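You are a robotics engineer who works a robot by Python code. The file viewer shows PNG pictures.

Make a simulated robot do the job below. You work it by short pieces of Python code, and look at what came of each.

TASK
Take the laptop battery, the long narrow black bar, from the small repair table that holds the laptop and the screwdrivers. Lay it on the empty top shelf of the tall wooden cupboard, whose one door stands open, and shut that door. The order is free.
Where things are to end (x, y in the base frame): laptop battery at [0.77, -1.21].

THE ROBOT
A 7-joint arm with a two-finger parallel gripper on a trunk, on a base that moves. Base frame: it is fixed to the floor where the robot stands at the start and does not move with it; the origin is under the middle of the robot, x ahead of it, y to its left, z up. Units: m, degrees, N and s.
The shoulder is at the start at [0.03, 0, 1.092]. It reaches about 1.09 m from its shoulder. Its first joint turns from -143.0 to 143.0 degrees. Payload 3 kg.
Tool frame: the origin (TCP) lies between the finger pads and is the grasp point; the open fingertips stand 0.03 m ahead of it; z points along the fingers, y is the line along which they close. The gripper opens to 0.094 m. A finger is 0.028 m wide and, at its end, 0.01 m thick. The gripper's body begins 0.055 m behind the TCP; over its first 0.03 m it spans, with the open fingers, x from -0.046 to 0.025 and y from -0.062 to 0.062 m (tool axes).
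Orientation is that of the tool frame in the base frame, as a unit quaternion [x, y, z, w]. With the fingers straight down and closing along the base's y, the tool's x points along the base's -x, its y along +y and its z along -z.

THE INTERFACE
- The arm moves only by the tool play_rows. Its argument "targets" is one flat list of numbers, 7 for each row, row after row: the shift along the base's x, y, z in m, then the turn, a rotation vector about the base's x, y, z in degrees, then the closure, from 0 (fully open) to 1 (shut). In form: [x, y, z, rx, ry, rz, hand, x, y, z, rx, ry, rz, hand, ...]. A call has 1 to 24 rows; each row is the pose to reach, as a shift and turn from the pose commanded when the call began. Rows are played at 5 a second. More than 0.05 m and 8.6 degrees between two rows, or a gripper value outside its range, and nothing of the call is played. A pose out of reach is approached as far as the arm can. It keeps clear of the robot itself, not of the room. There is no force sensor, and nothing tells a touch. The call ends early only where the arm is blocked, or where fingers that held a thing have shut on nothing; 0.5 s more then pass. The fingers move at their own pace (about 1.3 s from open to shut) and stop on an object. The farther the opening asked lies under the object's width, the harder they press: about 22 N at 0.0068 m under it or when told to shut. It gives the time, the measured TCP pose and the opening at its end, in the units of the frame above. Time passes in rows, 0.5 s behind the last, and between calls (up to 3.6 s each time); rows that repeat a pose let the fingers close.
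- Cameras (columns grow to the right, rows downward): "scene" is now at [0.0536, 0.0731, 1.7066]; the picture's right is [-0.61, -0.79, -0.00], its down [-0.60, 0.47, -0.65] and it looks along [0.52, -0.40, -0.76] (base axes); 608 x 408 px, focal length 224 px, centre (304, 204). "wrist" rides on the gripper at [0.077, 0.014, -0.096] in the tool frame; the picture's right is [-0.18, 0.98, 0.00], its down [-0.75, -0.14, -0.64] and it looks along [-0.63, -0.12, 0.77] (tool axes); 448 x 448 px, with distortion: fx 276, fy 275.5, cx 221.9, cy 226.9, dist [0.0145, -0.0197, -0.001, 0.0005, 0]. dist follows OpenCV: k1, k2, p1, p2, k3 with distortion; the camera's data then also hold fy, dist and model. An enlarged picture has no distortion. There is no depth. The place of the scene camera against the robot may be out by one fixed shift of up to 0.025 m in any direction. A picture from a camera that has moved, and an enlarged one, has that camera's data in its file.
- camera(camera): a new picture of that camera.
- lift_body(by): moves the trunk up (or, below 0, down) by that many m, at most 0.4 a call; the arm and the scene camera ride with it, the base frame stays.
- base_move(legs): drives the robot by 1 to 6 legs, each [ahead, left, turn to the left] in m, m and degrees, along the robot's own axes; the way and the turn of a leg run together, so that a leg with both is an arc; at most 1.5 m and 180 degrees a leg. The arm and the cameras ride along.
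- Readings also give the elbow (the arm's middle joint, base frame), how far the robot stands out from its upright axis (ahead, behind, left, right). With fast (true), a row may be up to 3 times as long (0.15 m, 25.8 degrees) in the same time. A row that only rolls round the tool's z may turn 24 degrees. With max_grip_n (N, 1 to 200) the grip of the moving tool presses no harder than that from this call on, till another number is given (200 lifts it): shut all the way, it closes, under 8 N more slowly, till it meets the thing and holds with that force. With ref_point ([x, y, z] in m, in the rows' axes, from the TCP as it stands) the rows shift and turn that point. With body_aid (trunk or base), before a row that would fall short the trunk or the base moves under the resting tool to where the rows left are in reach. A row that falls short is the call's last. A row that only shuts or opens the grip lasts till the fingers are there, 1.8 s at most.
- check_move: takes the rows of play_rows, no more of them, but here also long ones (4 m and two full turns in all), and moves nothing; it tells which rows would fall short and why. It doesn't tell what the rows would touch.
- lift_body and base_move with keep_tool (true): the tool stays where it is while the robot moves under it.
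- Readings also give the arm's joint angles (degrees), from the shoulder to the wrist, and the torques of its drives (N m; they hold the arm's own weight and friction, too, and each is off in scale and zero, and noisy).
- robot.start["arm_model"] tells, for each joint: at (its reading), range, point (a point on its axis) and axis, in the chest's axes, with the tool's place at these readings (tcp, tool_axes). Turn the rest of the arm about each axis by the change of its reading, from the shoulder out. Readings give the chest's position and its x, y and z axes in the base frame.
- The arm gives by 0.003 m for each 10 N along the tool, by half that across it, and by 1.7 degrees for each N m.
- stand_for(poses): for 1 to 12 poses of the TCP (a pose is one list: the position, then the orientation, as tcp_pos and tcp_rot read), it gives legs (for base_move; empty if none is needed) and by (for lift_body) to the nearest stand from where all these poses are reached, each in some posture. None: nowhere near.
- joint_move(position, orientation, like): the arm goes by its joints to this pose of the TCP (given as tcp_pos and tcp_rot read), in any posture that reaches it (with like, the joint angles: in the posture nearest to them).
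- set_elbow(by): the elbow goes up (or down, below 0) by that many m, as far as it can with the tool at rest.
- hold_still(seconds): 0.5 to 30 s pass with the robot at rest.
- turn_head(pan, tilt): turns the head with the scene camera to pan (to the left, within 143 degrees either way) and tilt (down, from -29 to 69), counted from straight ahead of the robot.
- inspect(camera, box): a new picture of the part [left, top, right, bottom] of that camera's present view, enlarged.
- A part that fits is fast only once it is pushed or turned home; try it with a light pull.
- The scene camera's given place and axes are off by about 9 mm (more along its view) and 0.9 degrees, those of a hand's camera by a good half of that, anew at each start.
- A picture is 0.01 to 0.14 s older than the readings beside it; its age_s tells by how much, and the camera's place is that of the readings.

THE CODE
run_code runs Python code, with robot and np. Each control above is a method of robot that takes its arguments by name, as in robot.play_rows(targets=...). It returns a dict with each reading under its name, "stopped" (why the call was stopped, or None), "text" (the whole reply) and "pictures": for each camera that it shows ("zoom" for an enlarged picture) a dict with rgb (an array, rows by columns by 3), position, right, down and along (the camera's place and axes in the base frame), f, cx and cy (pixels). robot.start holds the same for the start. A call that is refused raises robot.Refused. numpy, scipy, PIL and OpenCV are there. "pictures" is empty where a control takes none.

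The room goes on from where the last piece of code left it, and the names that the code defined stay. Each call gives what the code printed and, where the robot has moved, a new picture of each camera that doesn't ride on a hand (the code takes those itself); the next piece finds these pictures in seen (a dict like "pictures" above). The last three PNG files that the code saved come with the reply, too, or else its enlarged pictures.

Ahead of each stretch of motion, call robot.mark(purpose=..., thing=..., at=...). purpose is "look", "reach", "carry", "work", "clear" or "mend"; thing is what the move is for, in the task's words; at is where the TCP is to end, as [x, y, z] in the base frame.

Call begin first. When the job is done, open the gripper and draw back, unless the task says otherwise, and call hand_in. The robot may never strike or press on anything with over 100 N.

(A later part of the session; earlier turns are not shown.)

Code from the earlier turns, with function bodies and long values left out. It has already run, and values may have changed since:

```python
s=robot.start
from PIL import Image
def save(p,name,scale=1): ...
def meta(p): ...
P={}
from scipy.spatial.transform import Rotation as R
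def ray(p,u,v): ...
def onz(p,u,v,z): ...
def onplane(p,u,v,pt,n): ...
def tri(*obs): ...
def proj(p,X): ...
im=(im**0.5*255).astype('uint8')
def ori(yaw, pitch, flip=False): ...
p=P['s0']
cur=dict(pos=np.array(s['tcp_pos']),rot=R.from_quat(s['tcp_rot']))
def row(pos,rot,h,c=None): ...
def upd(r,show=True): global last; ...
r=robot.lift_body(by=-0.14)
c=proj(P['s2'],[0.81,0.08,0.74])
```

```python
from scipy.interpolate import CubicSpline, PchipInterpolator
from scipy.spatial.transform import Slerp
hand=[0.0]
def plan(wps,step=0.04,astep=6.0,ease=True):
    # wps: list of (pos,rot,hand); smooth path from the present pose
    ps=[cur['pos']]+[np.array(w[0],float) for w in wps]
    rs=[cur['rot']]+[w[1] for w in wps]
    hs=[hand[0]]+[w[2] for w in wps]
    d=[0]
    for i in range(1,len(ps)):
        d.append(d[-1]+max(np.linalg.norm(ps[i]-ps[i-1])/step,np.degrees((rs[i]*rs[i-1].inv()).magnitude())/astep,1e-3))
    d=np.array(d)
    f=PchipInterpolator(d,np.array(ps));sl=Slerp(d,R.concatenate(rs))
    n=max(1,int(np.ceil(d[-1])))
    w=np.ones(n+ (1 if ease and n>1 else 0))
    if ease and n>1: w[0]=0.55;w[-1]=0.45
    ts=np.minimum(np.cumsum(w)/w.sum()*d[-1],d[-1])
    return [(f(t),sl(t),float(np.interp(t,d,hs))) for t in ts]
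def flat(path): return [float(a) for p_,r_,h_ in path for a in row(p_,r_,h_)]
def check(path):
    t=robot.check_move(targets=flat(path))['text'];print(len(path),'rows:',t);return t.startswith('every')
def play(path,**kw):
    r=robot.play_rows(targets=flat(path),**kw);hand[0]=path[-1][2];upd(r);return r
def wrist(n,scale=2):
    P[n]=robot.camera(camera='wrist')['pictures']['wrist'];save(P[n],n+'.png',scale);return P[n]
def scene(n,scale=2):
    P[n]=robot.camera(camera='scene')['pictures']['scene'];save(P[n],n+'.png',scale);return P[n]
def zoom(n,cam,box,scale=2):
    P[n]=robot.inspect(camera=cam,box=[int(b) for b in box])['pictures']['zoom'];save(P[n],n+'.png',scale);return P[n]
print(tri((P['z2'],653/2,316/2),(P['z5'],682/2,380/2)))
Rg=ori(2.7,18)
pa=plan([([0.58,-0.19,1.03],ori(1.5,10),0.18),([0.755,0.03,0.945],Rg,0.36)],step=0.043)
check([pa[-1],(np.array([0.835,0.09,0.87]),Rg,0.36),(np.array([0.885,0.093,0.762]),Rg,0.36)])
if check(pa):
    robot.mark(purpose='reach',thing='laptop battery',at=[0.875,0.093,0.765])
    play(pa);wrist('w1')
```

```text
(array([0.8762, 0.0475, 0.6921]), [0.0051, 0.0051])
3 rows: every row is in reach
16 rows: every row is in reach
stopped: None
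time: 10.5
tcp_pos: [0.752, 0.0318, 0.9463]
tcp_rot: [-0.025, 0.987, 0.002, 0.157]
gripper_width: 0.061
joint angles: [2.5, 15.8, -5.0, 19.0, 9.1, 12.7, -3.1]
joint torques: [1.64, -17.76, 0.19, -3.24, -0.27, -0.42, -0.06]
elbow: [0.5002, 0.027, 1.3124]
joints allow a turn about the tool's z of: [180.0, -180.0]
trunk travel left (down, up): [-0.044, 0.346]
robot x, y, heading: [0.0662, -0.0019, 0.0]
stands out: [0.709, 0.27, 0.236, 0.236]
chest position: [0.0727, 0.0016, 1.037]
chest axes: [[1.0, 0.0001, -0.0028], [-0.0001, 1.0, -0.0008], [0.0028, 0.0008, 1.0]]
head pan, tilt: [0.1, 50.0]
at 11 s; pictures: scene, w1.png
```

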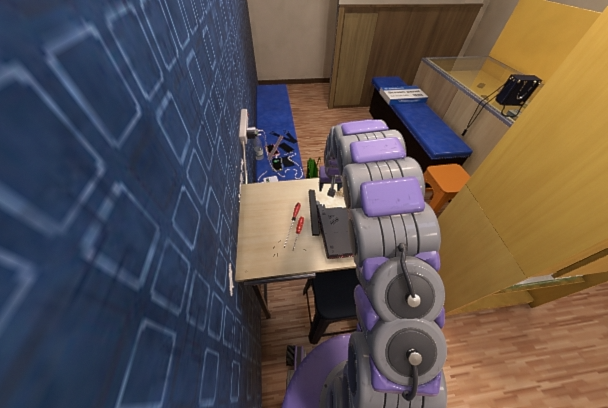

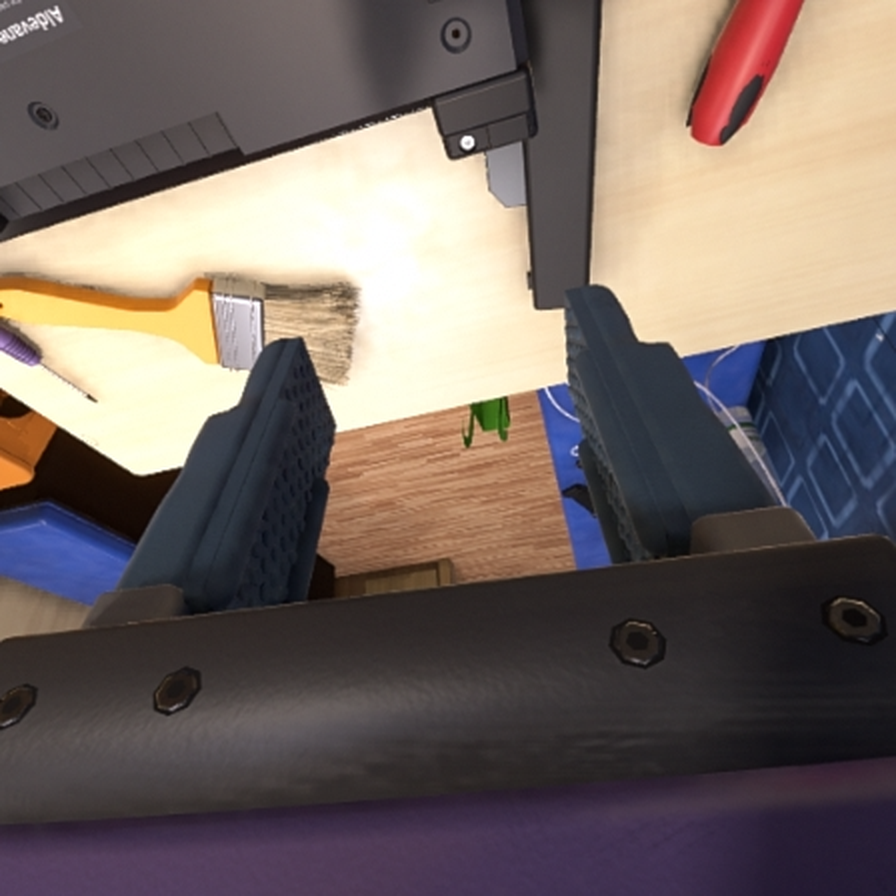

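```python
zoom('w1z','wrist',[190,10,350,170])
print('screw',tri((P['w1'],467/2,142/2),(P['z5'],682/2,380/2)))
print('bFR',tri((P['w1'],537/2,309/2),(P['z5'],588/2,199/2)))
pa=plan([([0.832,0.088,0.865],Rg,0.36)],step=0.04)
if check(pa):
    play(pa);wrist('w2');zoom('w2z','wrist',[110,0,330,220])
```

```text
screw (array([0.7647, 0.0532, 0.813 ]), [0.0073, 0.0073])
bFR (array([0.9363, 0.0868, 0.7272]), [0.0045, 0.0045])
5 rows: every row is in reach
stopped: None
time: 12.0
tcp_pos: [0.8332, 0.0868, 0.8636]
tcp_rot: [-0.024, 0.987, 0.004, 0.157]
gripper_width: 0.061
joint angles: [4.3, 23.3, -8.7, 10.9, 3.7, 15.8, 8.3]
joint torques: [1.38, -19.04, 0.57, -4.48, -0.25, 0.01, -0.07]
elbow: [0.5649, 0.0528, 1.206]
joints allow a turn about the tool's z of: [180.0, -190.0]
trunk travel left (down, up): [-0.044, 0.346]
robot x, y, heading: [0.0663, -0.0019, 0.0]
stands out: [0.789, 0.27, 0.236, 0.236]
chest position: [0.0732, 0.0019, 1.037]
chest axes: [[1.0, 0.0001, -0.0032], [-0.0001, 1.0, -0.0011], [0.0032, 0.0011, 1.0]]
head pan, tilt: [0.1, 50.0]
at 12 s; pictures: scene, w1z.png, w2.png, w2z.png
```

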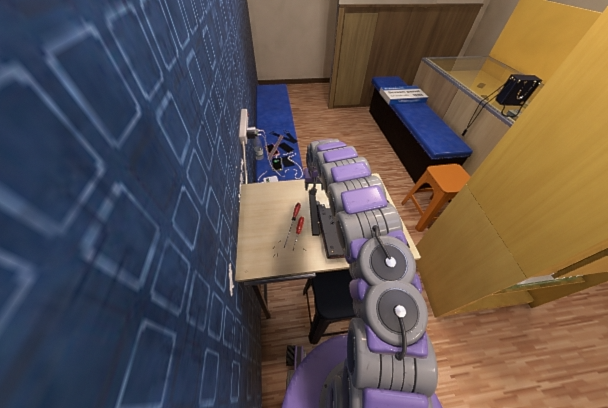

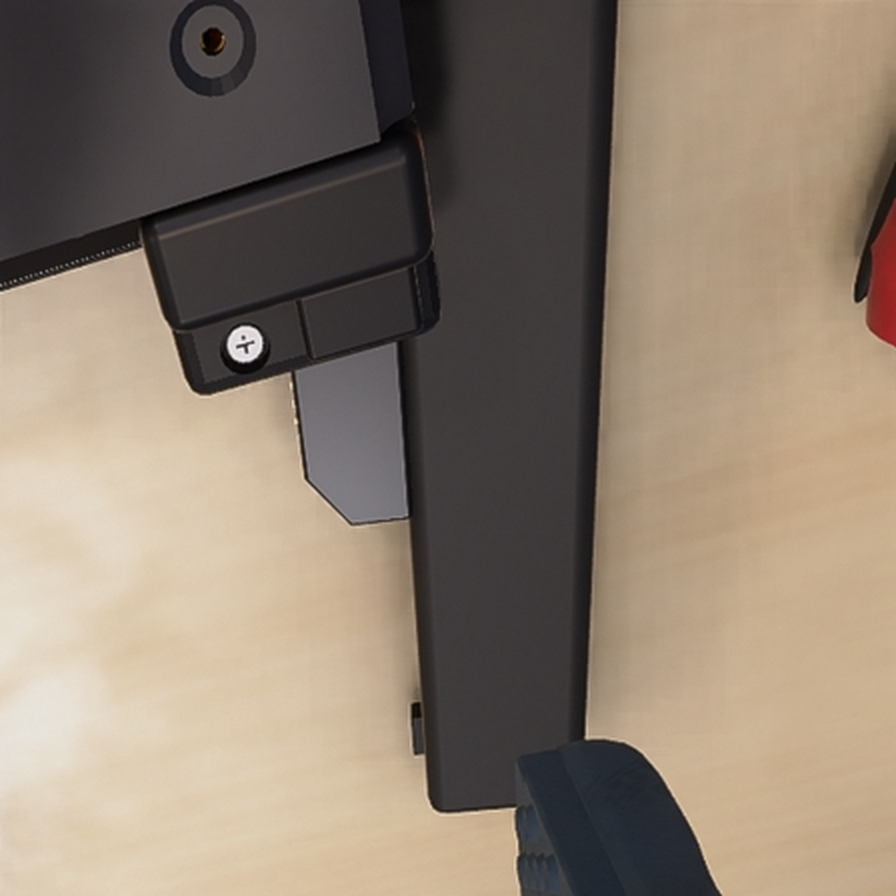

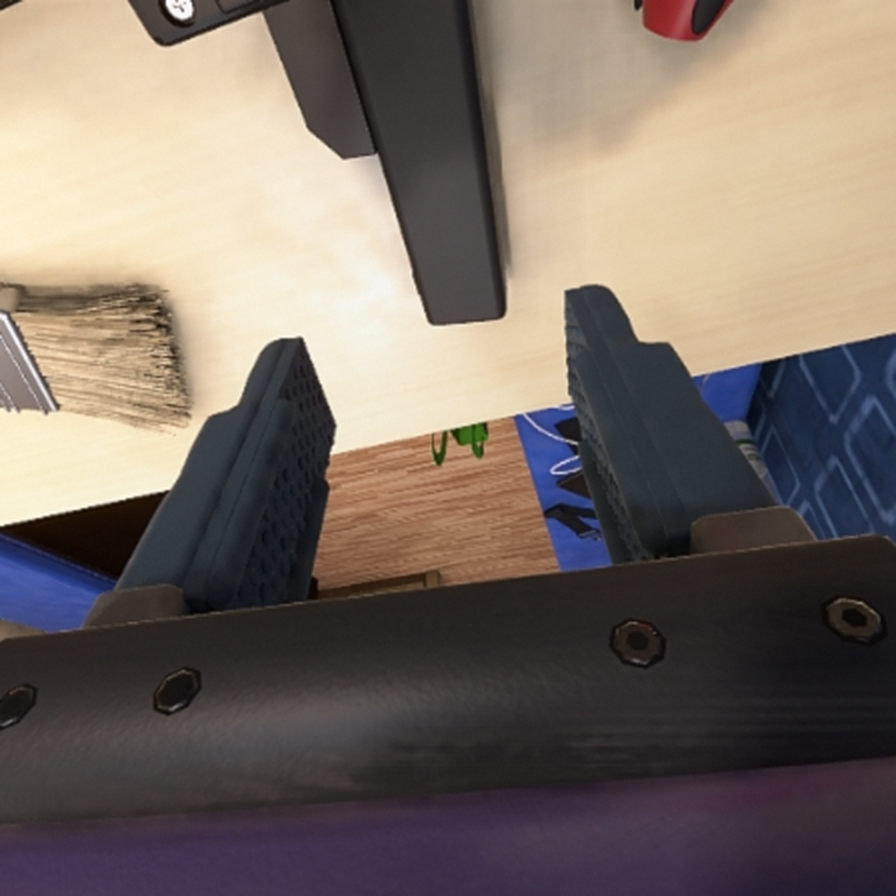

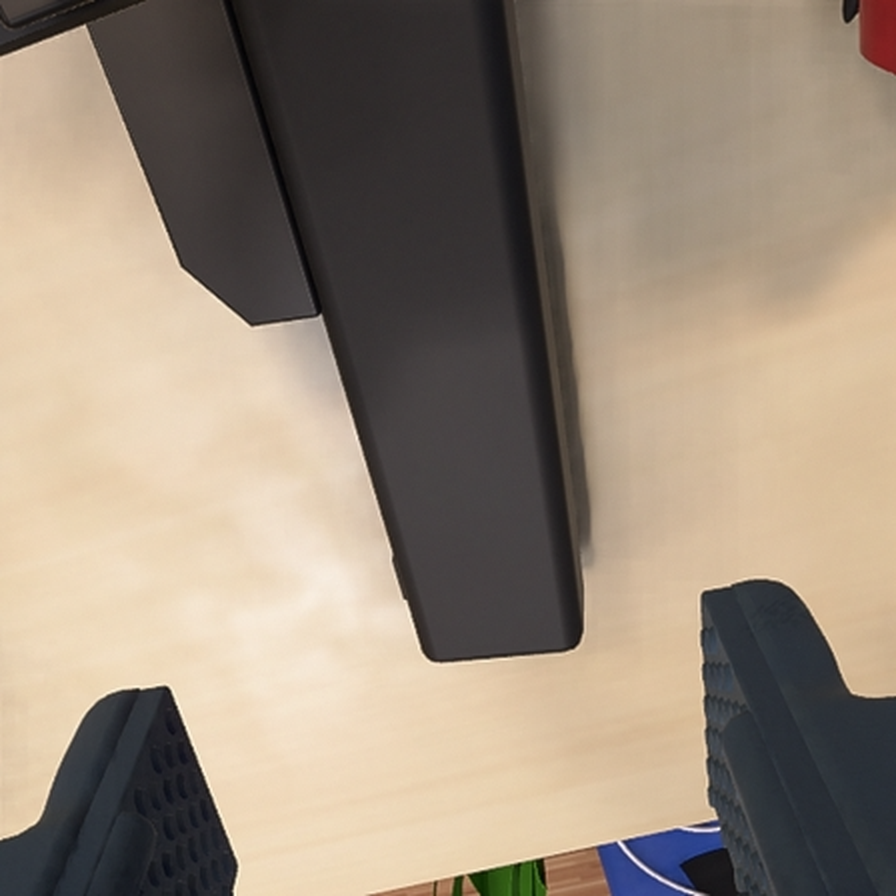

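```python
a,b,A,B=P['w1z'],P['w2z'],P['w1'],P['w2']
def T(n,*o):
    x,e=tri(*[(p,u/2-0.25,v/2-0.25) for p,u,v in o]);print(n,x,e);return x
T('screw',(a,245,344),(B,179,6))
T('hinge corner',(a,196,394),(B,160,45))
T('tab1',(a,305,478),(b,181,266))
T('tab2',(a,351,524),(b,252,325))
T('tab3',(a,409,517),(b,319,315))
T('bFR',(a,434,810),(b,428,660))
T('bFR',(A,537,308),(B,430,324))
T('nub',(a,412,754),(b,404,599))
T('nub2',(a,412,713),(b,392,556))
T('sd end',(A,712,145),(B,686,41))
T('brush tip',(A,349,384),(B,189,427))
T('ferrule',(A,263,285),(B,20,286))
zoom('w2y','wrist',[40,0,200,160])
zoom('z6','scene',[285,175,357,243])
```

```text
screw [0.7699 0.0476 0.7954] [0.0005, 0.0005]
hinge corner [0.776  0.04   0.7949] [0.0007, 0.0007]
tab1 [0.8132 0.0567 0.7618] [0.0005, 0.0005]
tab2 [0.8232 0.0643 0.7622] [0.0005, 0.0005]
tab3 [0.823  0.0747 0.7628] [0.0006, 0.0006]
bFR [0.898  0.0802 0.7601] [0.0, 0.0]
bFR [0.8934 0.0806 0.7639] [0.0004, 0.0004]
nub [0.8906 0.0768 0.7495] [0.0002, 0.0002]
nub2 [0.8776 0.0765 0.7515] [0.0001, 0.0001]
sd end [0.8058 0.161  0.7643] [0.0017, 0.0017]
brush tip [ 0.9412 -0.0492  0.7637] [0.0003, 0.0003]
ferrule [ 0.8609 -0.0799  0.7467] [0.0008, 0.0008]
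at 12 s; pictures: w2y.png, z6.png
```

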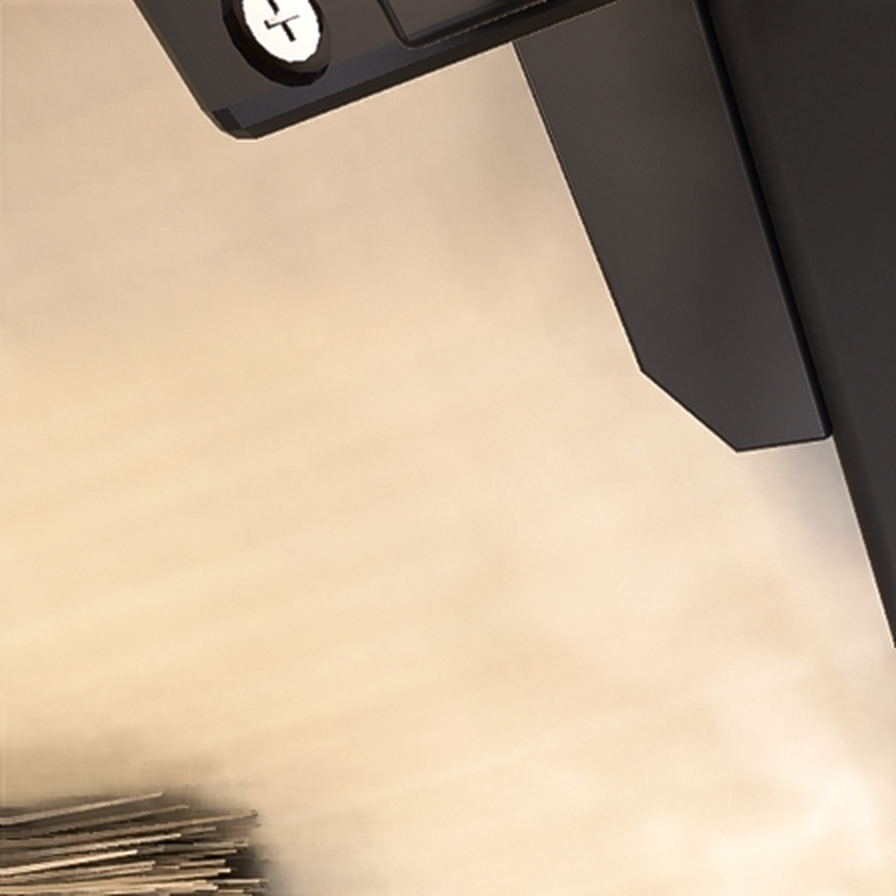

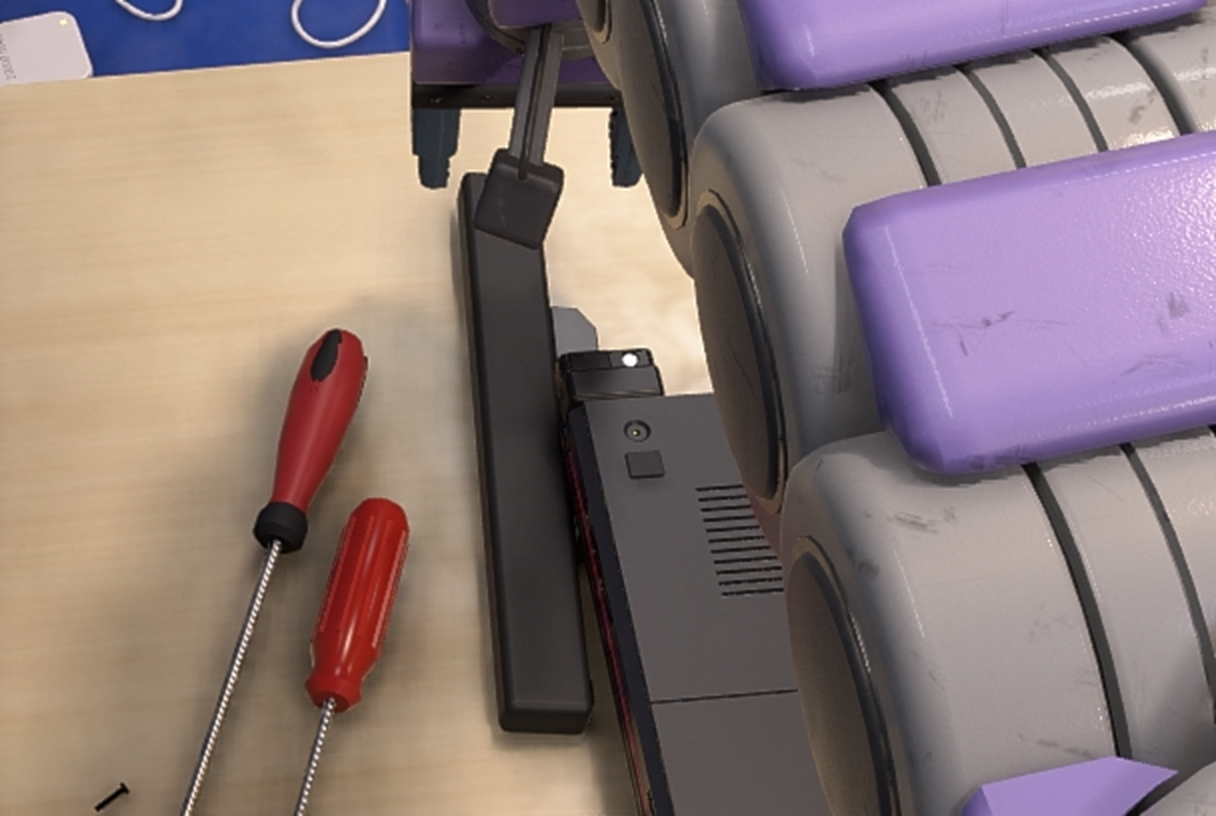

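```python
def totool(x): return cur['rot'].inv().apply(np.array(x)-cur['pos'])
def fromtool(x): return cur['rot'].apply(x)+cur['pos']
ny=cur['rot'].apply([0,1,0])
for n,p,u,v,y in [('-y near',b,166,686,-.0305),('-y far',B,335,428,-.0305),('+y near',b,701,591,.0305),('+y far',B,568,388,.0305)]:
    print(n,totool(onplane(p,u/2-.25,v/2-.25,fromtool([0,y,0]),ny)))
for y in (.0355,-.0355):
    for x in (.012,0,-.012): print(y,x,proj(P['z6'],fromtool([x,y,.03]))*2)
meta(P['z6'])
for z in (0.75,0.762):
  for n,(u,v) in dict(bFL=(461,174),bFR=(535,176),bNL=(499,708),bNR=(590,708),tab2=(572,307),sd2=(408,525),sd2b=(365,680),sd1=(365,365)).items(): print(z,n,onz(P['z6'],u/2,v/2,z))
print(onz(P['z6'],629/2,359/2,0.795))
print(totool(P['w2']['position']))
```

```text
-y near [ 0.0185 -0.0305  0.0265]
-y far [-0.0088 -0.0305  0.0251]
+y near [0.0282 0.0305 0.0061]
+y far [0.0039 0.0305 0.0086]
0.0355 0.012 [457.0762 202.9327]
0.0355 0 [455.4155 173.8732]
0.0355 -0.012 [453.7693 145.0692]
-0.0355 0.012 [646.5217 196.5302]
-0.0355 0 [644.0302 167.5633]
-0.0355 -0.012 [641.5606 138.8504]
{'position': array([0.1463, 0.1419, 1.5656]), 'right': array([ 0.0013, -1.    ,  0.0011]), 'down': array([-0.7679, -0.0017, -0.6406]), 'along': array([ 0.6406,  0.    , -0.7679]), 'f': 1341.3, 'cx': 202.0, 'cy': 174.0, 'age_s': 0.024} (408, 608, 3)
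0.75 bFL [0.9216 0.1182 0.75  ]
0.75 bFR [0.9205 0.0872 0.75  ]
0.75 bNL [0.6598 0.1079 0.75  ]
0.75 bNR [0.6599 0.0754 0.75  ]
0.75 tab2 [0.8483 0.0745 0.75  ]
0.75 sd2 [0.7402 0.1403 0.75  ]
0.75 sd2b [0.6715 0.1557 0.75  ]
0.75 sd1 [0.8179 0.1572 0.75  ]
0.762 bFL [0.9102 0.1185 0.762 ]
0.762 bFR [0.9091 0.088  0.762 ]
0.762 bNL [0.6523 0.1084 0.762 ]
0.762 bNR [0.6523 0.0764 0.762 ]
0.762 tab2 [0.8379 0.0755 0.762 ]
0.762 sd2 [0.7315 0.1403 0.762 ]
0.762 sd2b [0.6638 0.1555 0.762 ]
0.762 sd1 [0.8081 0.157  0.762 ]
[0.784 0.058 0.795]
[ 0.0759  0.0158 -0.0956]
at 12 s; pictures: none, as the robot has not moved
```

```python
Rr=[onz(b,u/2-.25,v/2-.25,0.761) for u,v in [(228,0),(322,317),(420,645)]]
Ll=[onz(b,u/2-.25,v/2-.25,0.760) for u,v in [(512,0),(548,317),(582,630)]]
print(np.array(Rr),np.array(Ll))
fr=np.polyfit([q[0] for q in Rr],[q[1] for q in Rr],1);fl=np.polyfit([q[0] for q in Ll],[q[1] for q in Ll],1)
yaw=np.degrees(np.arctan((fr[0]+fl[0])/2));yc=(np.polyval(fr,0.841)+np.polyval(fl,0.841))/2
print(yaw,yc,np.polyval(fl,0.841)-np.polyval(fr,0.841))
assert abs(yaw-2.5)<2.5 and abs(yc-0.093)<0.005
Rg=ori(yaw,14)
G=np.array([0.849,yc-0.0005,0.7735])
pa=plan([(G+np.array([-0.006,-0.0005,0.04]),Rg,0.36),(G,Rg,0.36)],step=0.022)
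if check(pa):
    robot.mark(purpose='reach',thing='laptop battery',at=[float(x) for x in G])
    play(pa);wrist('w3');zoom('z7','scene',[285,175,357,243])
```

```text
[[0.7838 0.0728 0.761 ]
 [0.8238 0.0751 0.761 ]
 [0.8927 0.0793 0.761 ]] [[0.7893 0.1073 0.76  ]
 [0.8299 0.1093 0.76  ]
 [0.8957 0.1124 0.76  ]]
3.1036900970619765 0.09299633251564836 0.03359123181919804
6 rows: every row is in reach
stopped: None
time: 13.4
tcp_pos: [0.849, 0.0925, 0.7817]
tcp_rot: [-0.023, 0.992, 0.003, 0.121]
gripper_width: 0.061
joint angles: [3.6, 29.1, -7.7, 5.3, -1.8, 19.1, 10.1]
joint torques: [2.28, 3.41, 1.32, 14.64, -0.84, -3.03, -0.09]
elbow: [0.5909, 0.0481, 1.1123]
joints allow a turn about the tool's z of: [170.0, -180.0]
trunk travel left (down, up): [-0.044, 0.346]
robot x, y, heading: [0.0663, -0.0019, 0.0]
stands out: [0.81, 0.271, 0.236, 0.236]
chest position: [0.0711, 0.0018, 1.0376]
chest axes: [[1.0, 0.0002, -0.0011], [-0.0002, 1.0, -0.0008], [0.0011, 0.0008, 1.0]]
head pan, tilt: [0.1, 50.0]
at 13 s; pictures: scene, w3.png, z7.png
```

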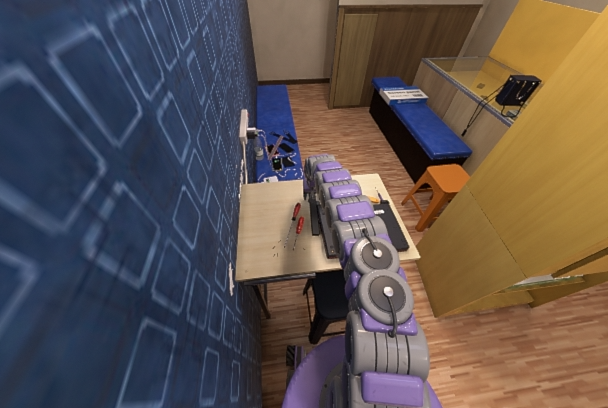

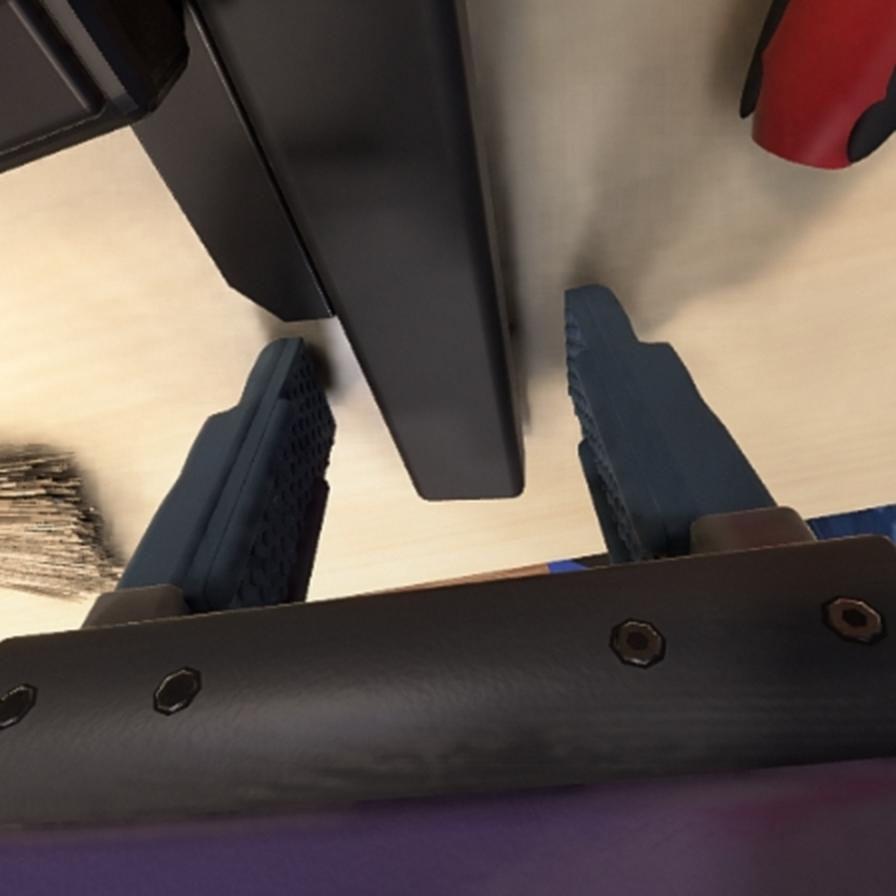

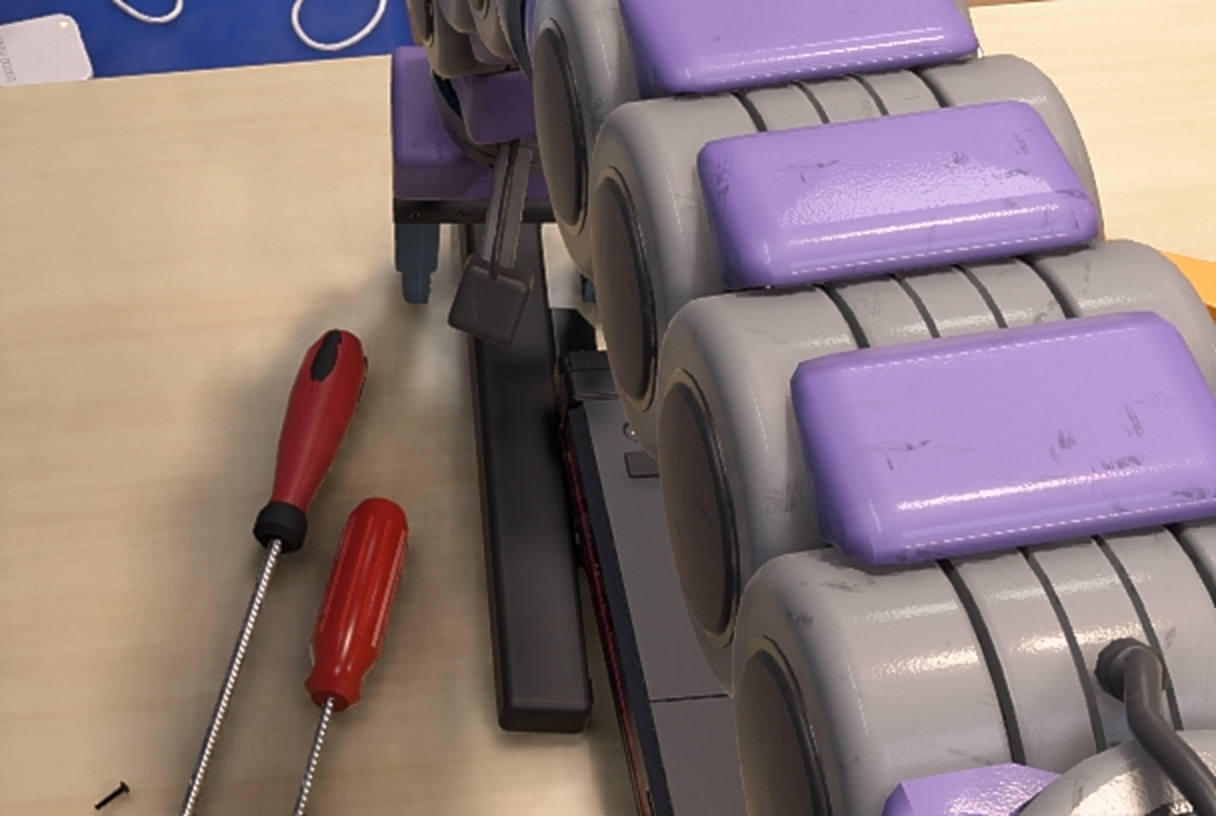

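```python
C=P['w3']
T('tab2',(b,252,325),(C,283,321));T('tab1',(b,181,266),(C,229,284));T('tab2 all',(a,351,524),(b,252,325),(C,283,321))
robot.mark(purpose='reach',thing='laptop battery',at=[0.849,0.0925,0.783])
r=robot.play_rows(targets=[0,0,0.0097,0,0,0,0.36]);upd(r)
if r['joint torques'][1]<-10 and r['tcp_pos'][2]<0.7865:
    r=robot.play_rows(targets=[0,0,0,0,0,0,1.0]);hand[0]=1.0;upd(r)
wrist('w4');zoom('z8','scene',[285,175,357,243])
```

```text
tab2 [0.8168 0.0664 0.7724] [0.0003, 0.0003]
tab1 [0.8086 0.0588 0.7701] [0.0002, 0.0002]
tab2 all [0.8207 0.0643 0.7665] [0.0006, 0.0011, 0.0006]
stopped: None
time: 14.1
tcp_pos: [0.85, 0.0911, 0.7831]
tcp_rot: [-0.023, 0.992, 0.003, 0.121]
gripper_width: 0.061
joint angles: [3.6, 29.0, -7.7, 5.5, -1.7, 19.0, 10.0]
joint torques: [1.84, -19.9, -0.85, -5.11, -0.24, 0.08, 0.0]
elbow: [0.5899, 0.0501, 1.1161]
joints allow a turn about the tool's z of: [170.0, -180.0]
trunk travel left (down, up): [-0.044, 0.346]
robot x, y, heading: [0.0662, -0.0019, 0.0]
stands out: [0.811, 0.27, 0.236, 0.236]
chest position: [0.0731, 0.001, 1.0377]
chest axes: [[1.0, 0.0001, -0.0033], [-0.0001, 1.0, -0.001], [0.0033, 0.001, 1.0]]
head pan, tilt: [0.1, 50.0]
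stopped: None
time: 15.1
tcp_pos: [0.8494, 0.0916, 0.784]
tcp_rot: [-0.023, 0.992, 0.004, 0.12]
gripper_width: 0.0329
joint angles: [3.7, 28.9, -7.7, 5.5, -1.4, 19.1, 9.8]
joint torques: [1.82, -21.57, -0.32, -3.39, -0.44, 0.38, -0.08]
elbow: [0.5909, 0.0484, 1.1181]
joints allow a turn about the tool's z of: [170.0, -180.0]
trunk travel left (down, up): [-0.044, 0.346]
robot x, y, heading: [0.0663, -0.0019, 0.0]
stands out: [0.811, 0.27, 0.236, 0.236]
chest position: [0.0734, 0.0011, 1.0378]
chest axes: [[1.0, 0.0002, -0.0036], [-0.0002, 1.0, -0.0011], [0.0036, 0.0011, 1.0]]
head pan, tilt: [0.1, 50.0]
at 15 s; pictures: scene, w4.png, z8.png
```

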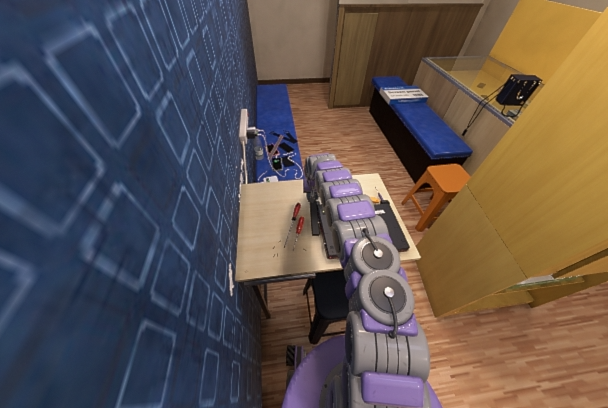

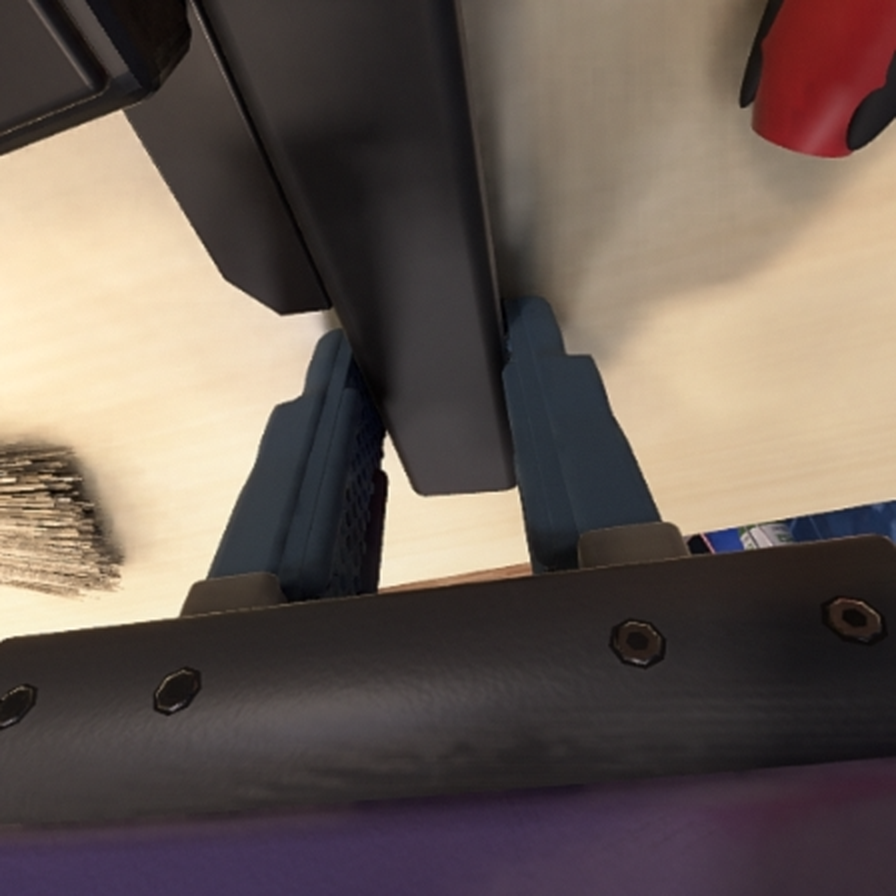

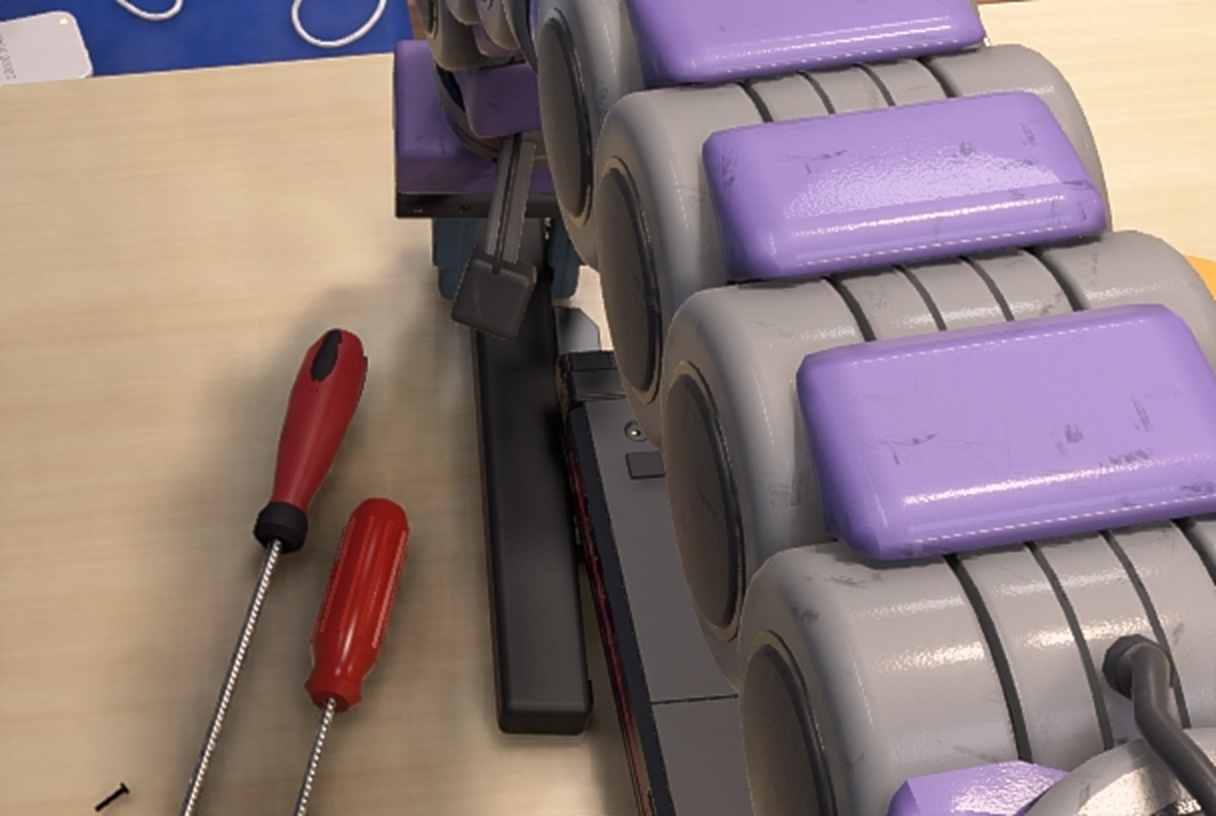

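```python
G=cur['pos'].copy();Rg=cur['rot'];Rgrip=Rg
pa=[(G+np.array(d),Rg,1.0) for d in [(0.002,0.005,0.001),(0.005,0.013,0.002),(0.007,0.020,0.006),(0.007,0.022,0.016),(0.005,0.023,0.032),(0.0,0.024,0.052),(-0.006,0.024,0.072),(-0.012,0.024,0.085)]]
if check(pa):
    robot.mark(purpose='carry',thing='laptop battery',at=[float(x) for x in pa[-1][0]])
    play(pa);wrist('w5');zoom('z9','scene',[275,165,357,243])
```

```text
8 rows: every row is in reach
stopped: None
time: 17.2
tcp_pos: [0.8376, 0.116, 0.8676]
tcp_rot: [-0.024, 0.992, 0.007, 0.123]
gripper_width: 0.0317
joint angles: [2.5, 24.9, -8.4, 7.7, 2.3, 19.8, 10.8]
joint torques: [1.31, -36.76, 0.45, -10.89, -0.38, -2.86, 0.01]
elbow: [0.5733, 0.0669, 1.1951]
joints allow a turn about the tool's z of: [170.0, -190.0]
trunk travel left (down, up): [-0.044, 0.346]
robot x, y, heading: [0.0662, -0.0019, 0.0]
stands out: [0.798, 0.27, 0.236, 0.236]
chest position: [0.0741, 0.0017, 1.0379]
chest axes: [[1.0, 0.0001, -0.0045], [-0.0001, 1.0, -0.0013], [0.0045, 0.0013, 1.0]]
head pan, tilt: [0.1, 50.0]
at 17 s; pictures: scene, w5.png, z9.png
```

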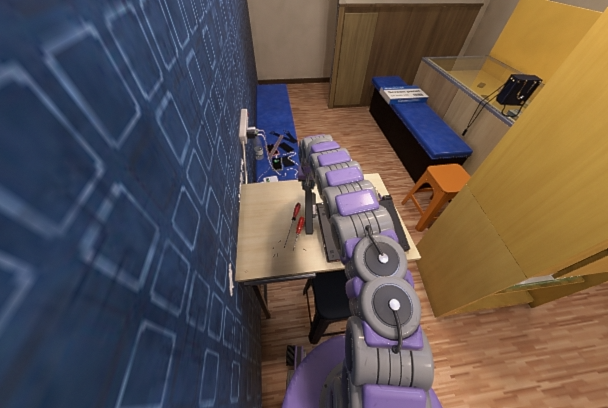

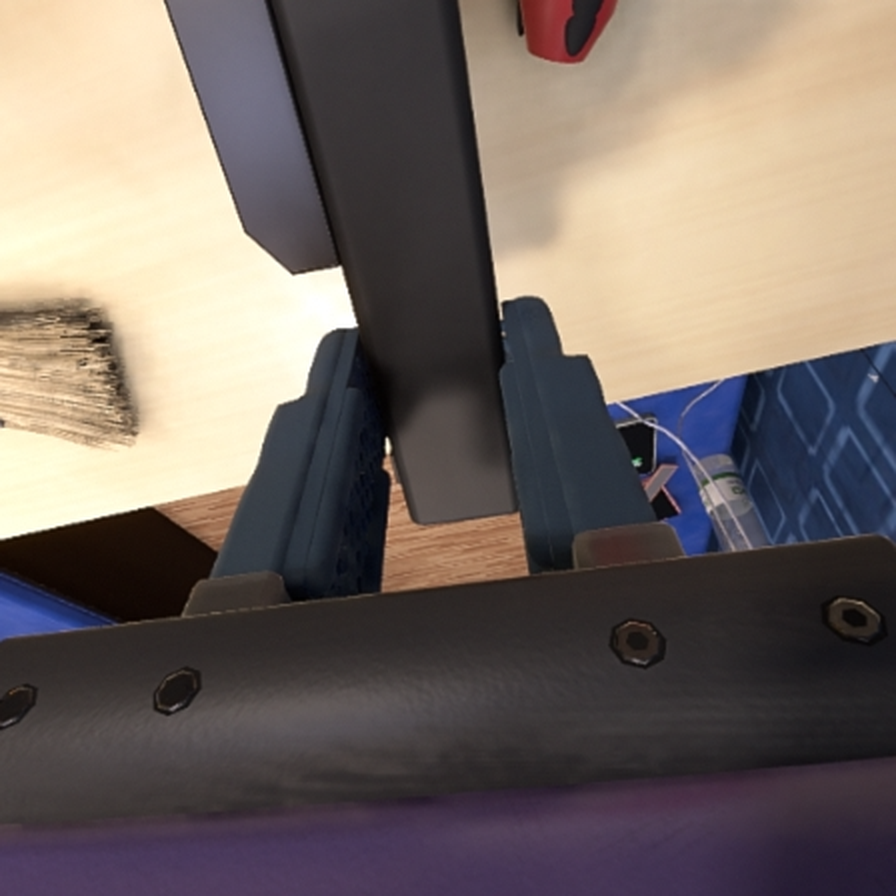

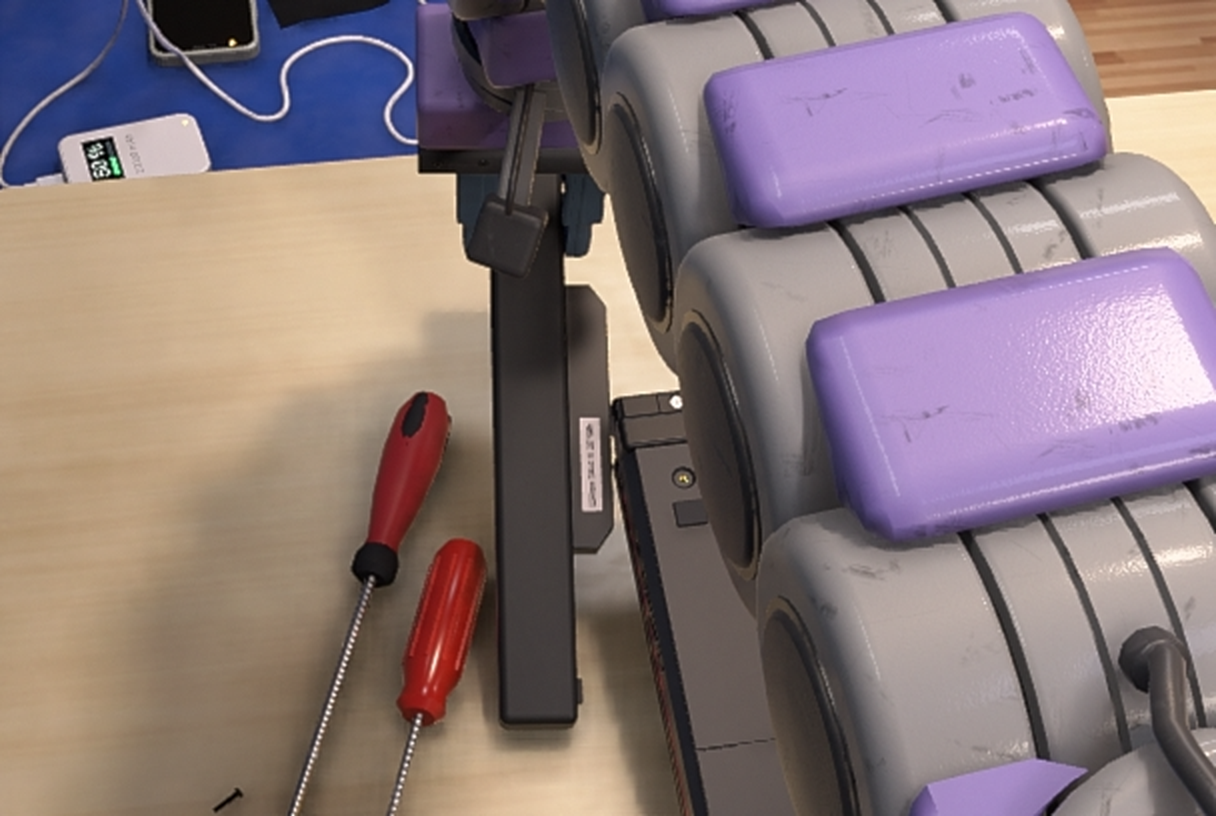

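```python
def bright(n,g=0.55,scale=2,crop=None):
    im=(np.array(P[n]['rgb']).astype(float)/255)**g*255
    if crop: im=im[crop[1]:crop[3],crop[0]:crop[2]]
    im=Image.fromarray(im.astype('uint8'));im.resize((int(im.width*scale),int(im.height*scale)),Image.BICUBIC).save(n+'.png')
zoom('z10','scene',[290,195,360,270]);bright('z10')
zoom('z11','scene',[340,180,440,265]);bright('z11')
zoom('z12','scene',[302,195,336,229]);bright('z12')
meta(P['z10']);meta(P['z11']);meta(P['z12'])
```

```text
{'position': array([0.1482, 0.1422, 1.5654]), 'right': array([ 0.0014, -1.    ,  0.0013]), 'down': array([-0.7687, -0.0019, -0.6396]), 'along': array([ 0.6396, -0.0001, -0.7687]), 'f': 1216.1, 'cx': 189.8, 'cy': 49.0, 'age_s': 0.045} (408, 608, 3)
{'position': array([0.1482, 0.1422, 1.5654]), 'right': array([ 0.0014, -1.    ,  0.0013]), 'down': array([-0.7687, -0.0019, -0.6396]), 'along': array([ 0.6396, -0.0001, -0.7687]), 'f': 1073.0, 'cx': -108.8, 'cy': 115.2, 'age_s': 0.045} (408, 608, 3)
{'position': array([0.1482, 0.1422, 1.5654]), 'right': array([ 0.0014, -1.    ,  0.0013]), 'down': array([-0.7687, -0.0019, -0.6396]), 'along': array([ 0.6396, -0.0001, -0.7687]), 'f': 2682.6, 'cx': 124.0, 'cy': 108.0, 'age_s': 0.045} (408, 608, 3)
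at 17 s; pictures: z10.png, z11.png, z12.png
```

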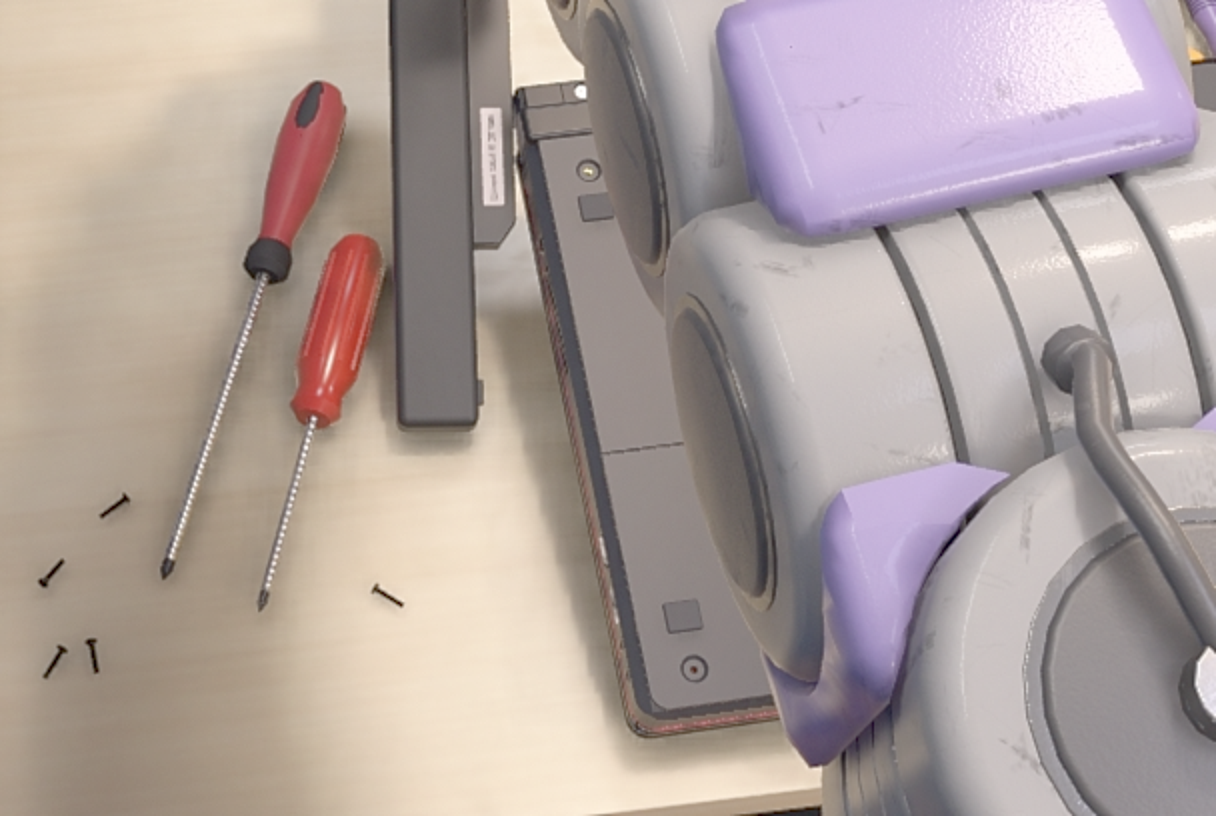

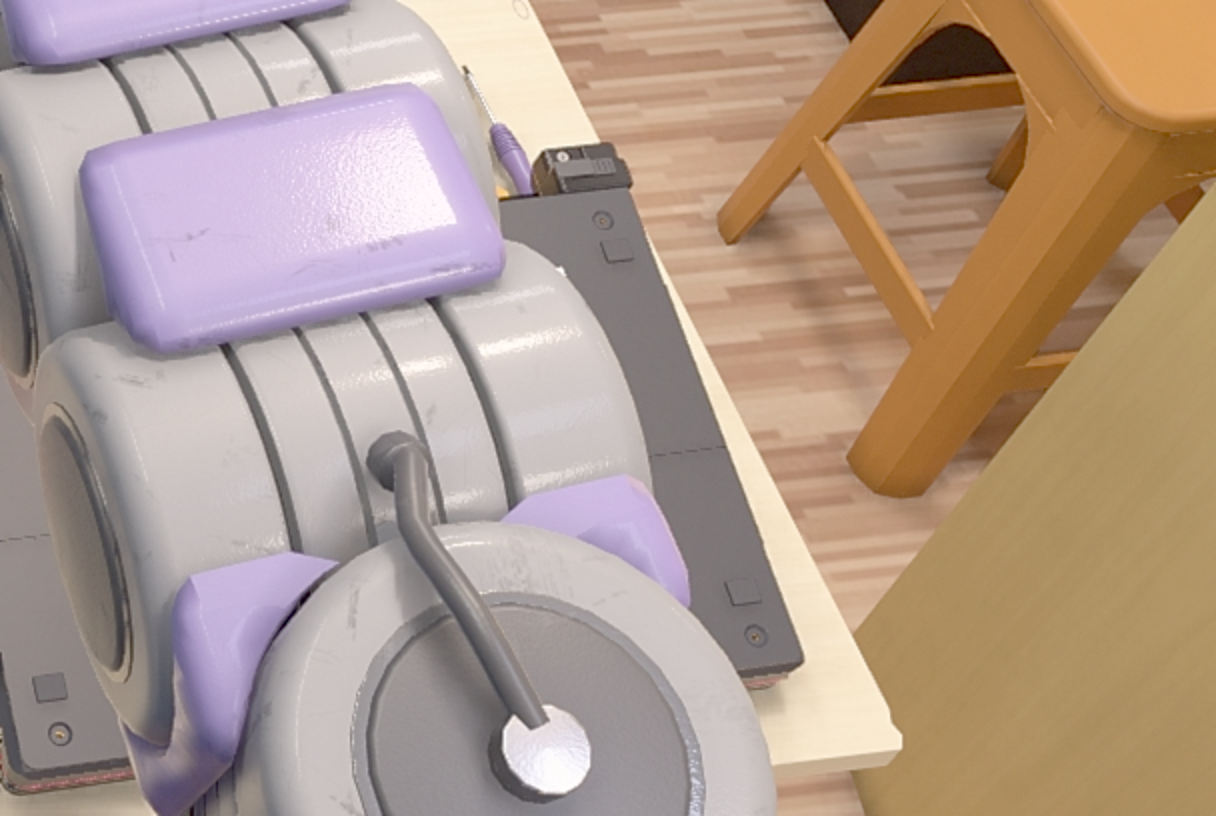

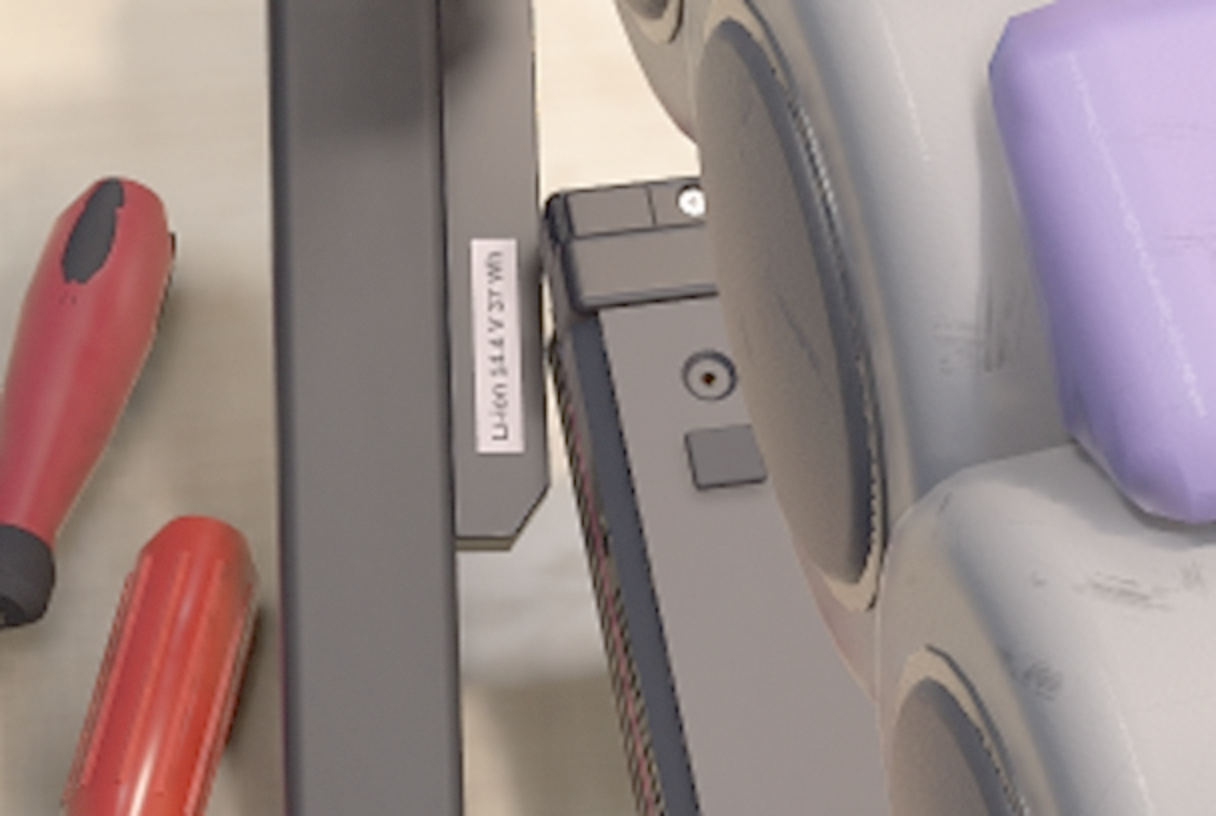

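```python
def intool(p,u,v,y):
    # point in tool frame at given tool y, from a wrist picture
    Rw=np.array([p['right'],p['down'],p['along']]).T
    o,d=ray(p,u/2-.25,v/2-.25);dc=Rw.T@d
    Rt=np.array([[-0.1847,0.9829,0.003],[-0.7538,-0.1419,-0.6416],[-0.6306,-0.1182,0.7671]]).T
    dt=Rt@dc;ot=np.array([0.076,0.0145,-0.096])
    return ot+dt*(y-ot[1])/dt[1]
for n,p,t1,t2,fe in [('before',P['w4'],(224,277),(281,316),(420,495)),('now',P['w5'],(244,231),(292,273),(418,524))]:
    q1=intool(p,*t2,-0.0255);q2=intool(p,*fe,-0.0135);d=q2-q1
    print(n,q1,q2,np.degrees(np.arctan2(d[2],-d[0])))
pa=[(G+np.array(d),Rg,1.0) for d in [(-0.009,0.0238,0.078),(-0.005,0.0235,0.066),(-0.001,0.023,0.053),(0.002,0.0225,0.040),(0.005,0.022,0.028),(0.007,0.0215,0.017),(0.008,0.021,0.009),(0.008,0.021,0.003),(0.008,0.021,0.0)]]
if check(pa):
    robot.mark(purpose='mend',thing='laptop battery',at=[float(x) for x in pa[-1][0]])
    play(pa);wrist('w6');zoom('z13','scene',[280,180,370,270]);bright('z13',0.7);zoom('z14','scene',[295,190,345,240]);bright('z14',0.6)
```

```text
before [ 0.0344 -0.0255  0.0034] [-0.0345 -0.0135  0.0212] 14.467392519659612
now [ 0.0372 -0.0255  0.0181] [-0.0337 -0.0135  0.0089] -7.422545619833814
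9 rows: every row is in reach
stopped: None
time: 19.2
tcp_pos: [0.8585, 0.1139, 0.7863]
tcp_rot: [-0.019, 0.994, 0.001, 0.112]
gripper_width: 0.0314
joint angles: [3.4, 30.4, -8.6, 2.6, -3.2, 21.9, 12.5]
joint torques: [1.51, -27.57, -0.21, -10.56, -0.94, -3.58, -0.25]
elbow: [0.5937, 0.0619, 1.1009]
joints allow a turn about the tool's z of: [170.0, -180.0]
trunk travel left (down, up): [-0.044, 0.346]
robot x, y, heading: [0.0662, -0.0019, 0.0]
stands out: [0.819, 0.27, 0.236, 0.236]
chest position: [0.0734, 0.0014, 1.034]
chest axes: [[1.0, 0.0, -0.0038], [0.0, 1.0, -0.0014], [0.0038, 0.0014, 1.0]]
head pan, tilt: [0.1, 50.0]
at 19 s; pictures: scene, w6.png, z13.png, z14.png
```

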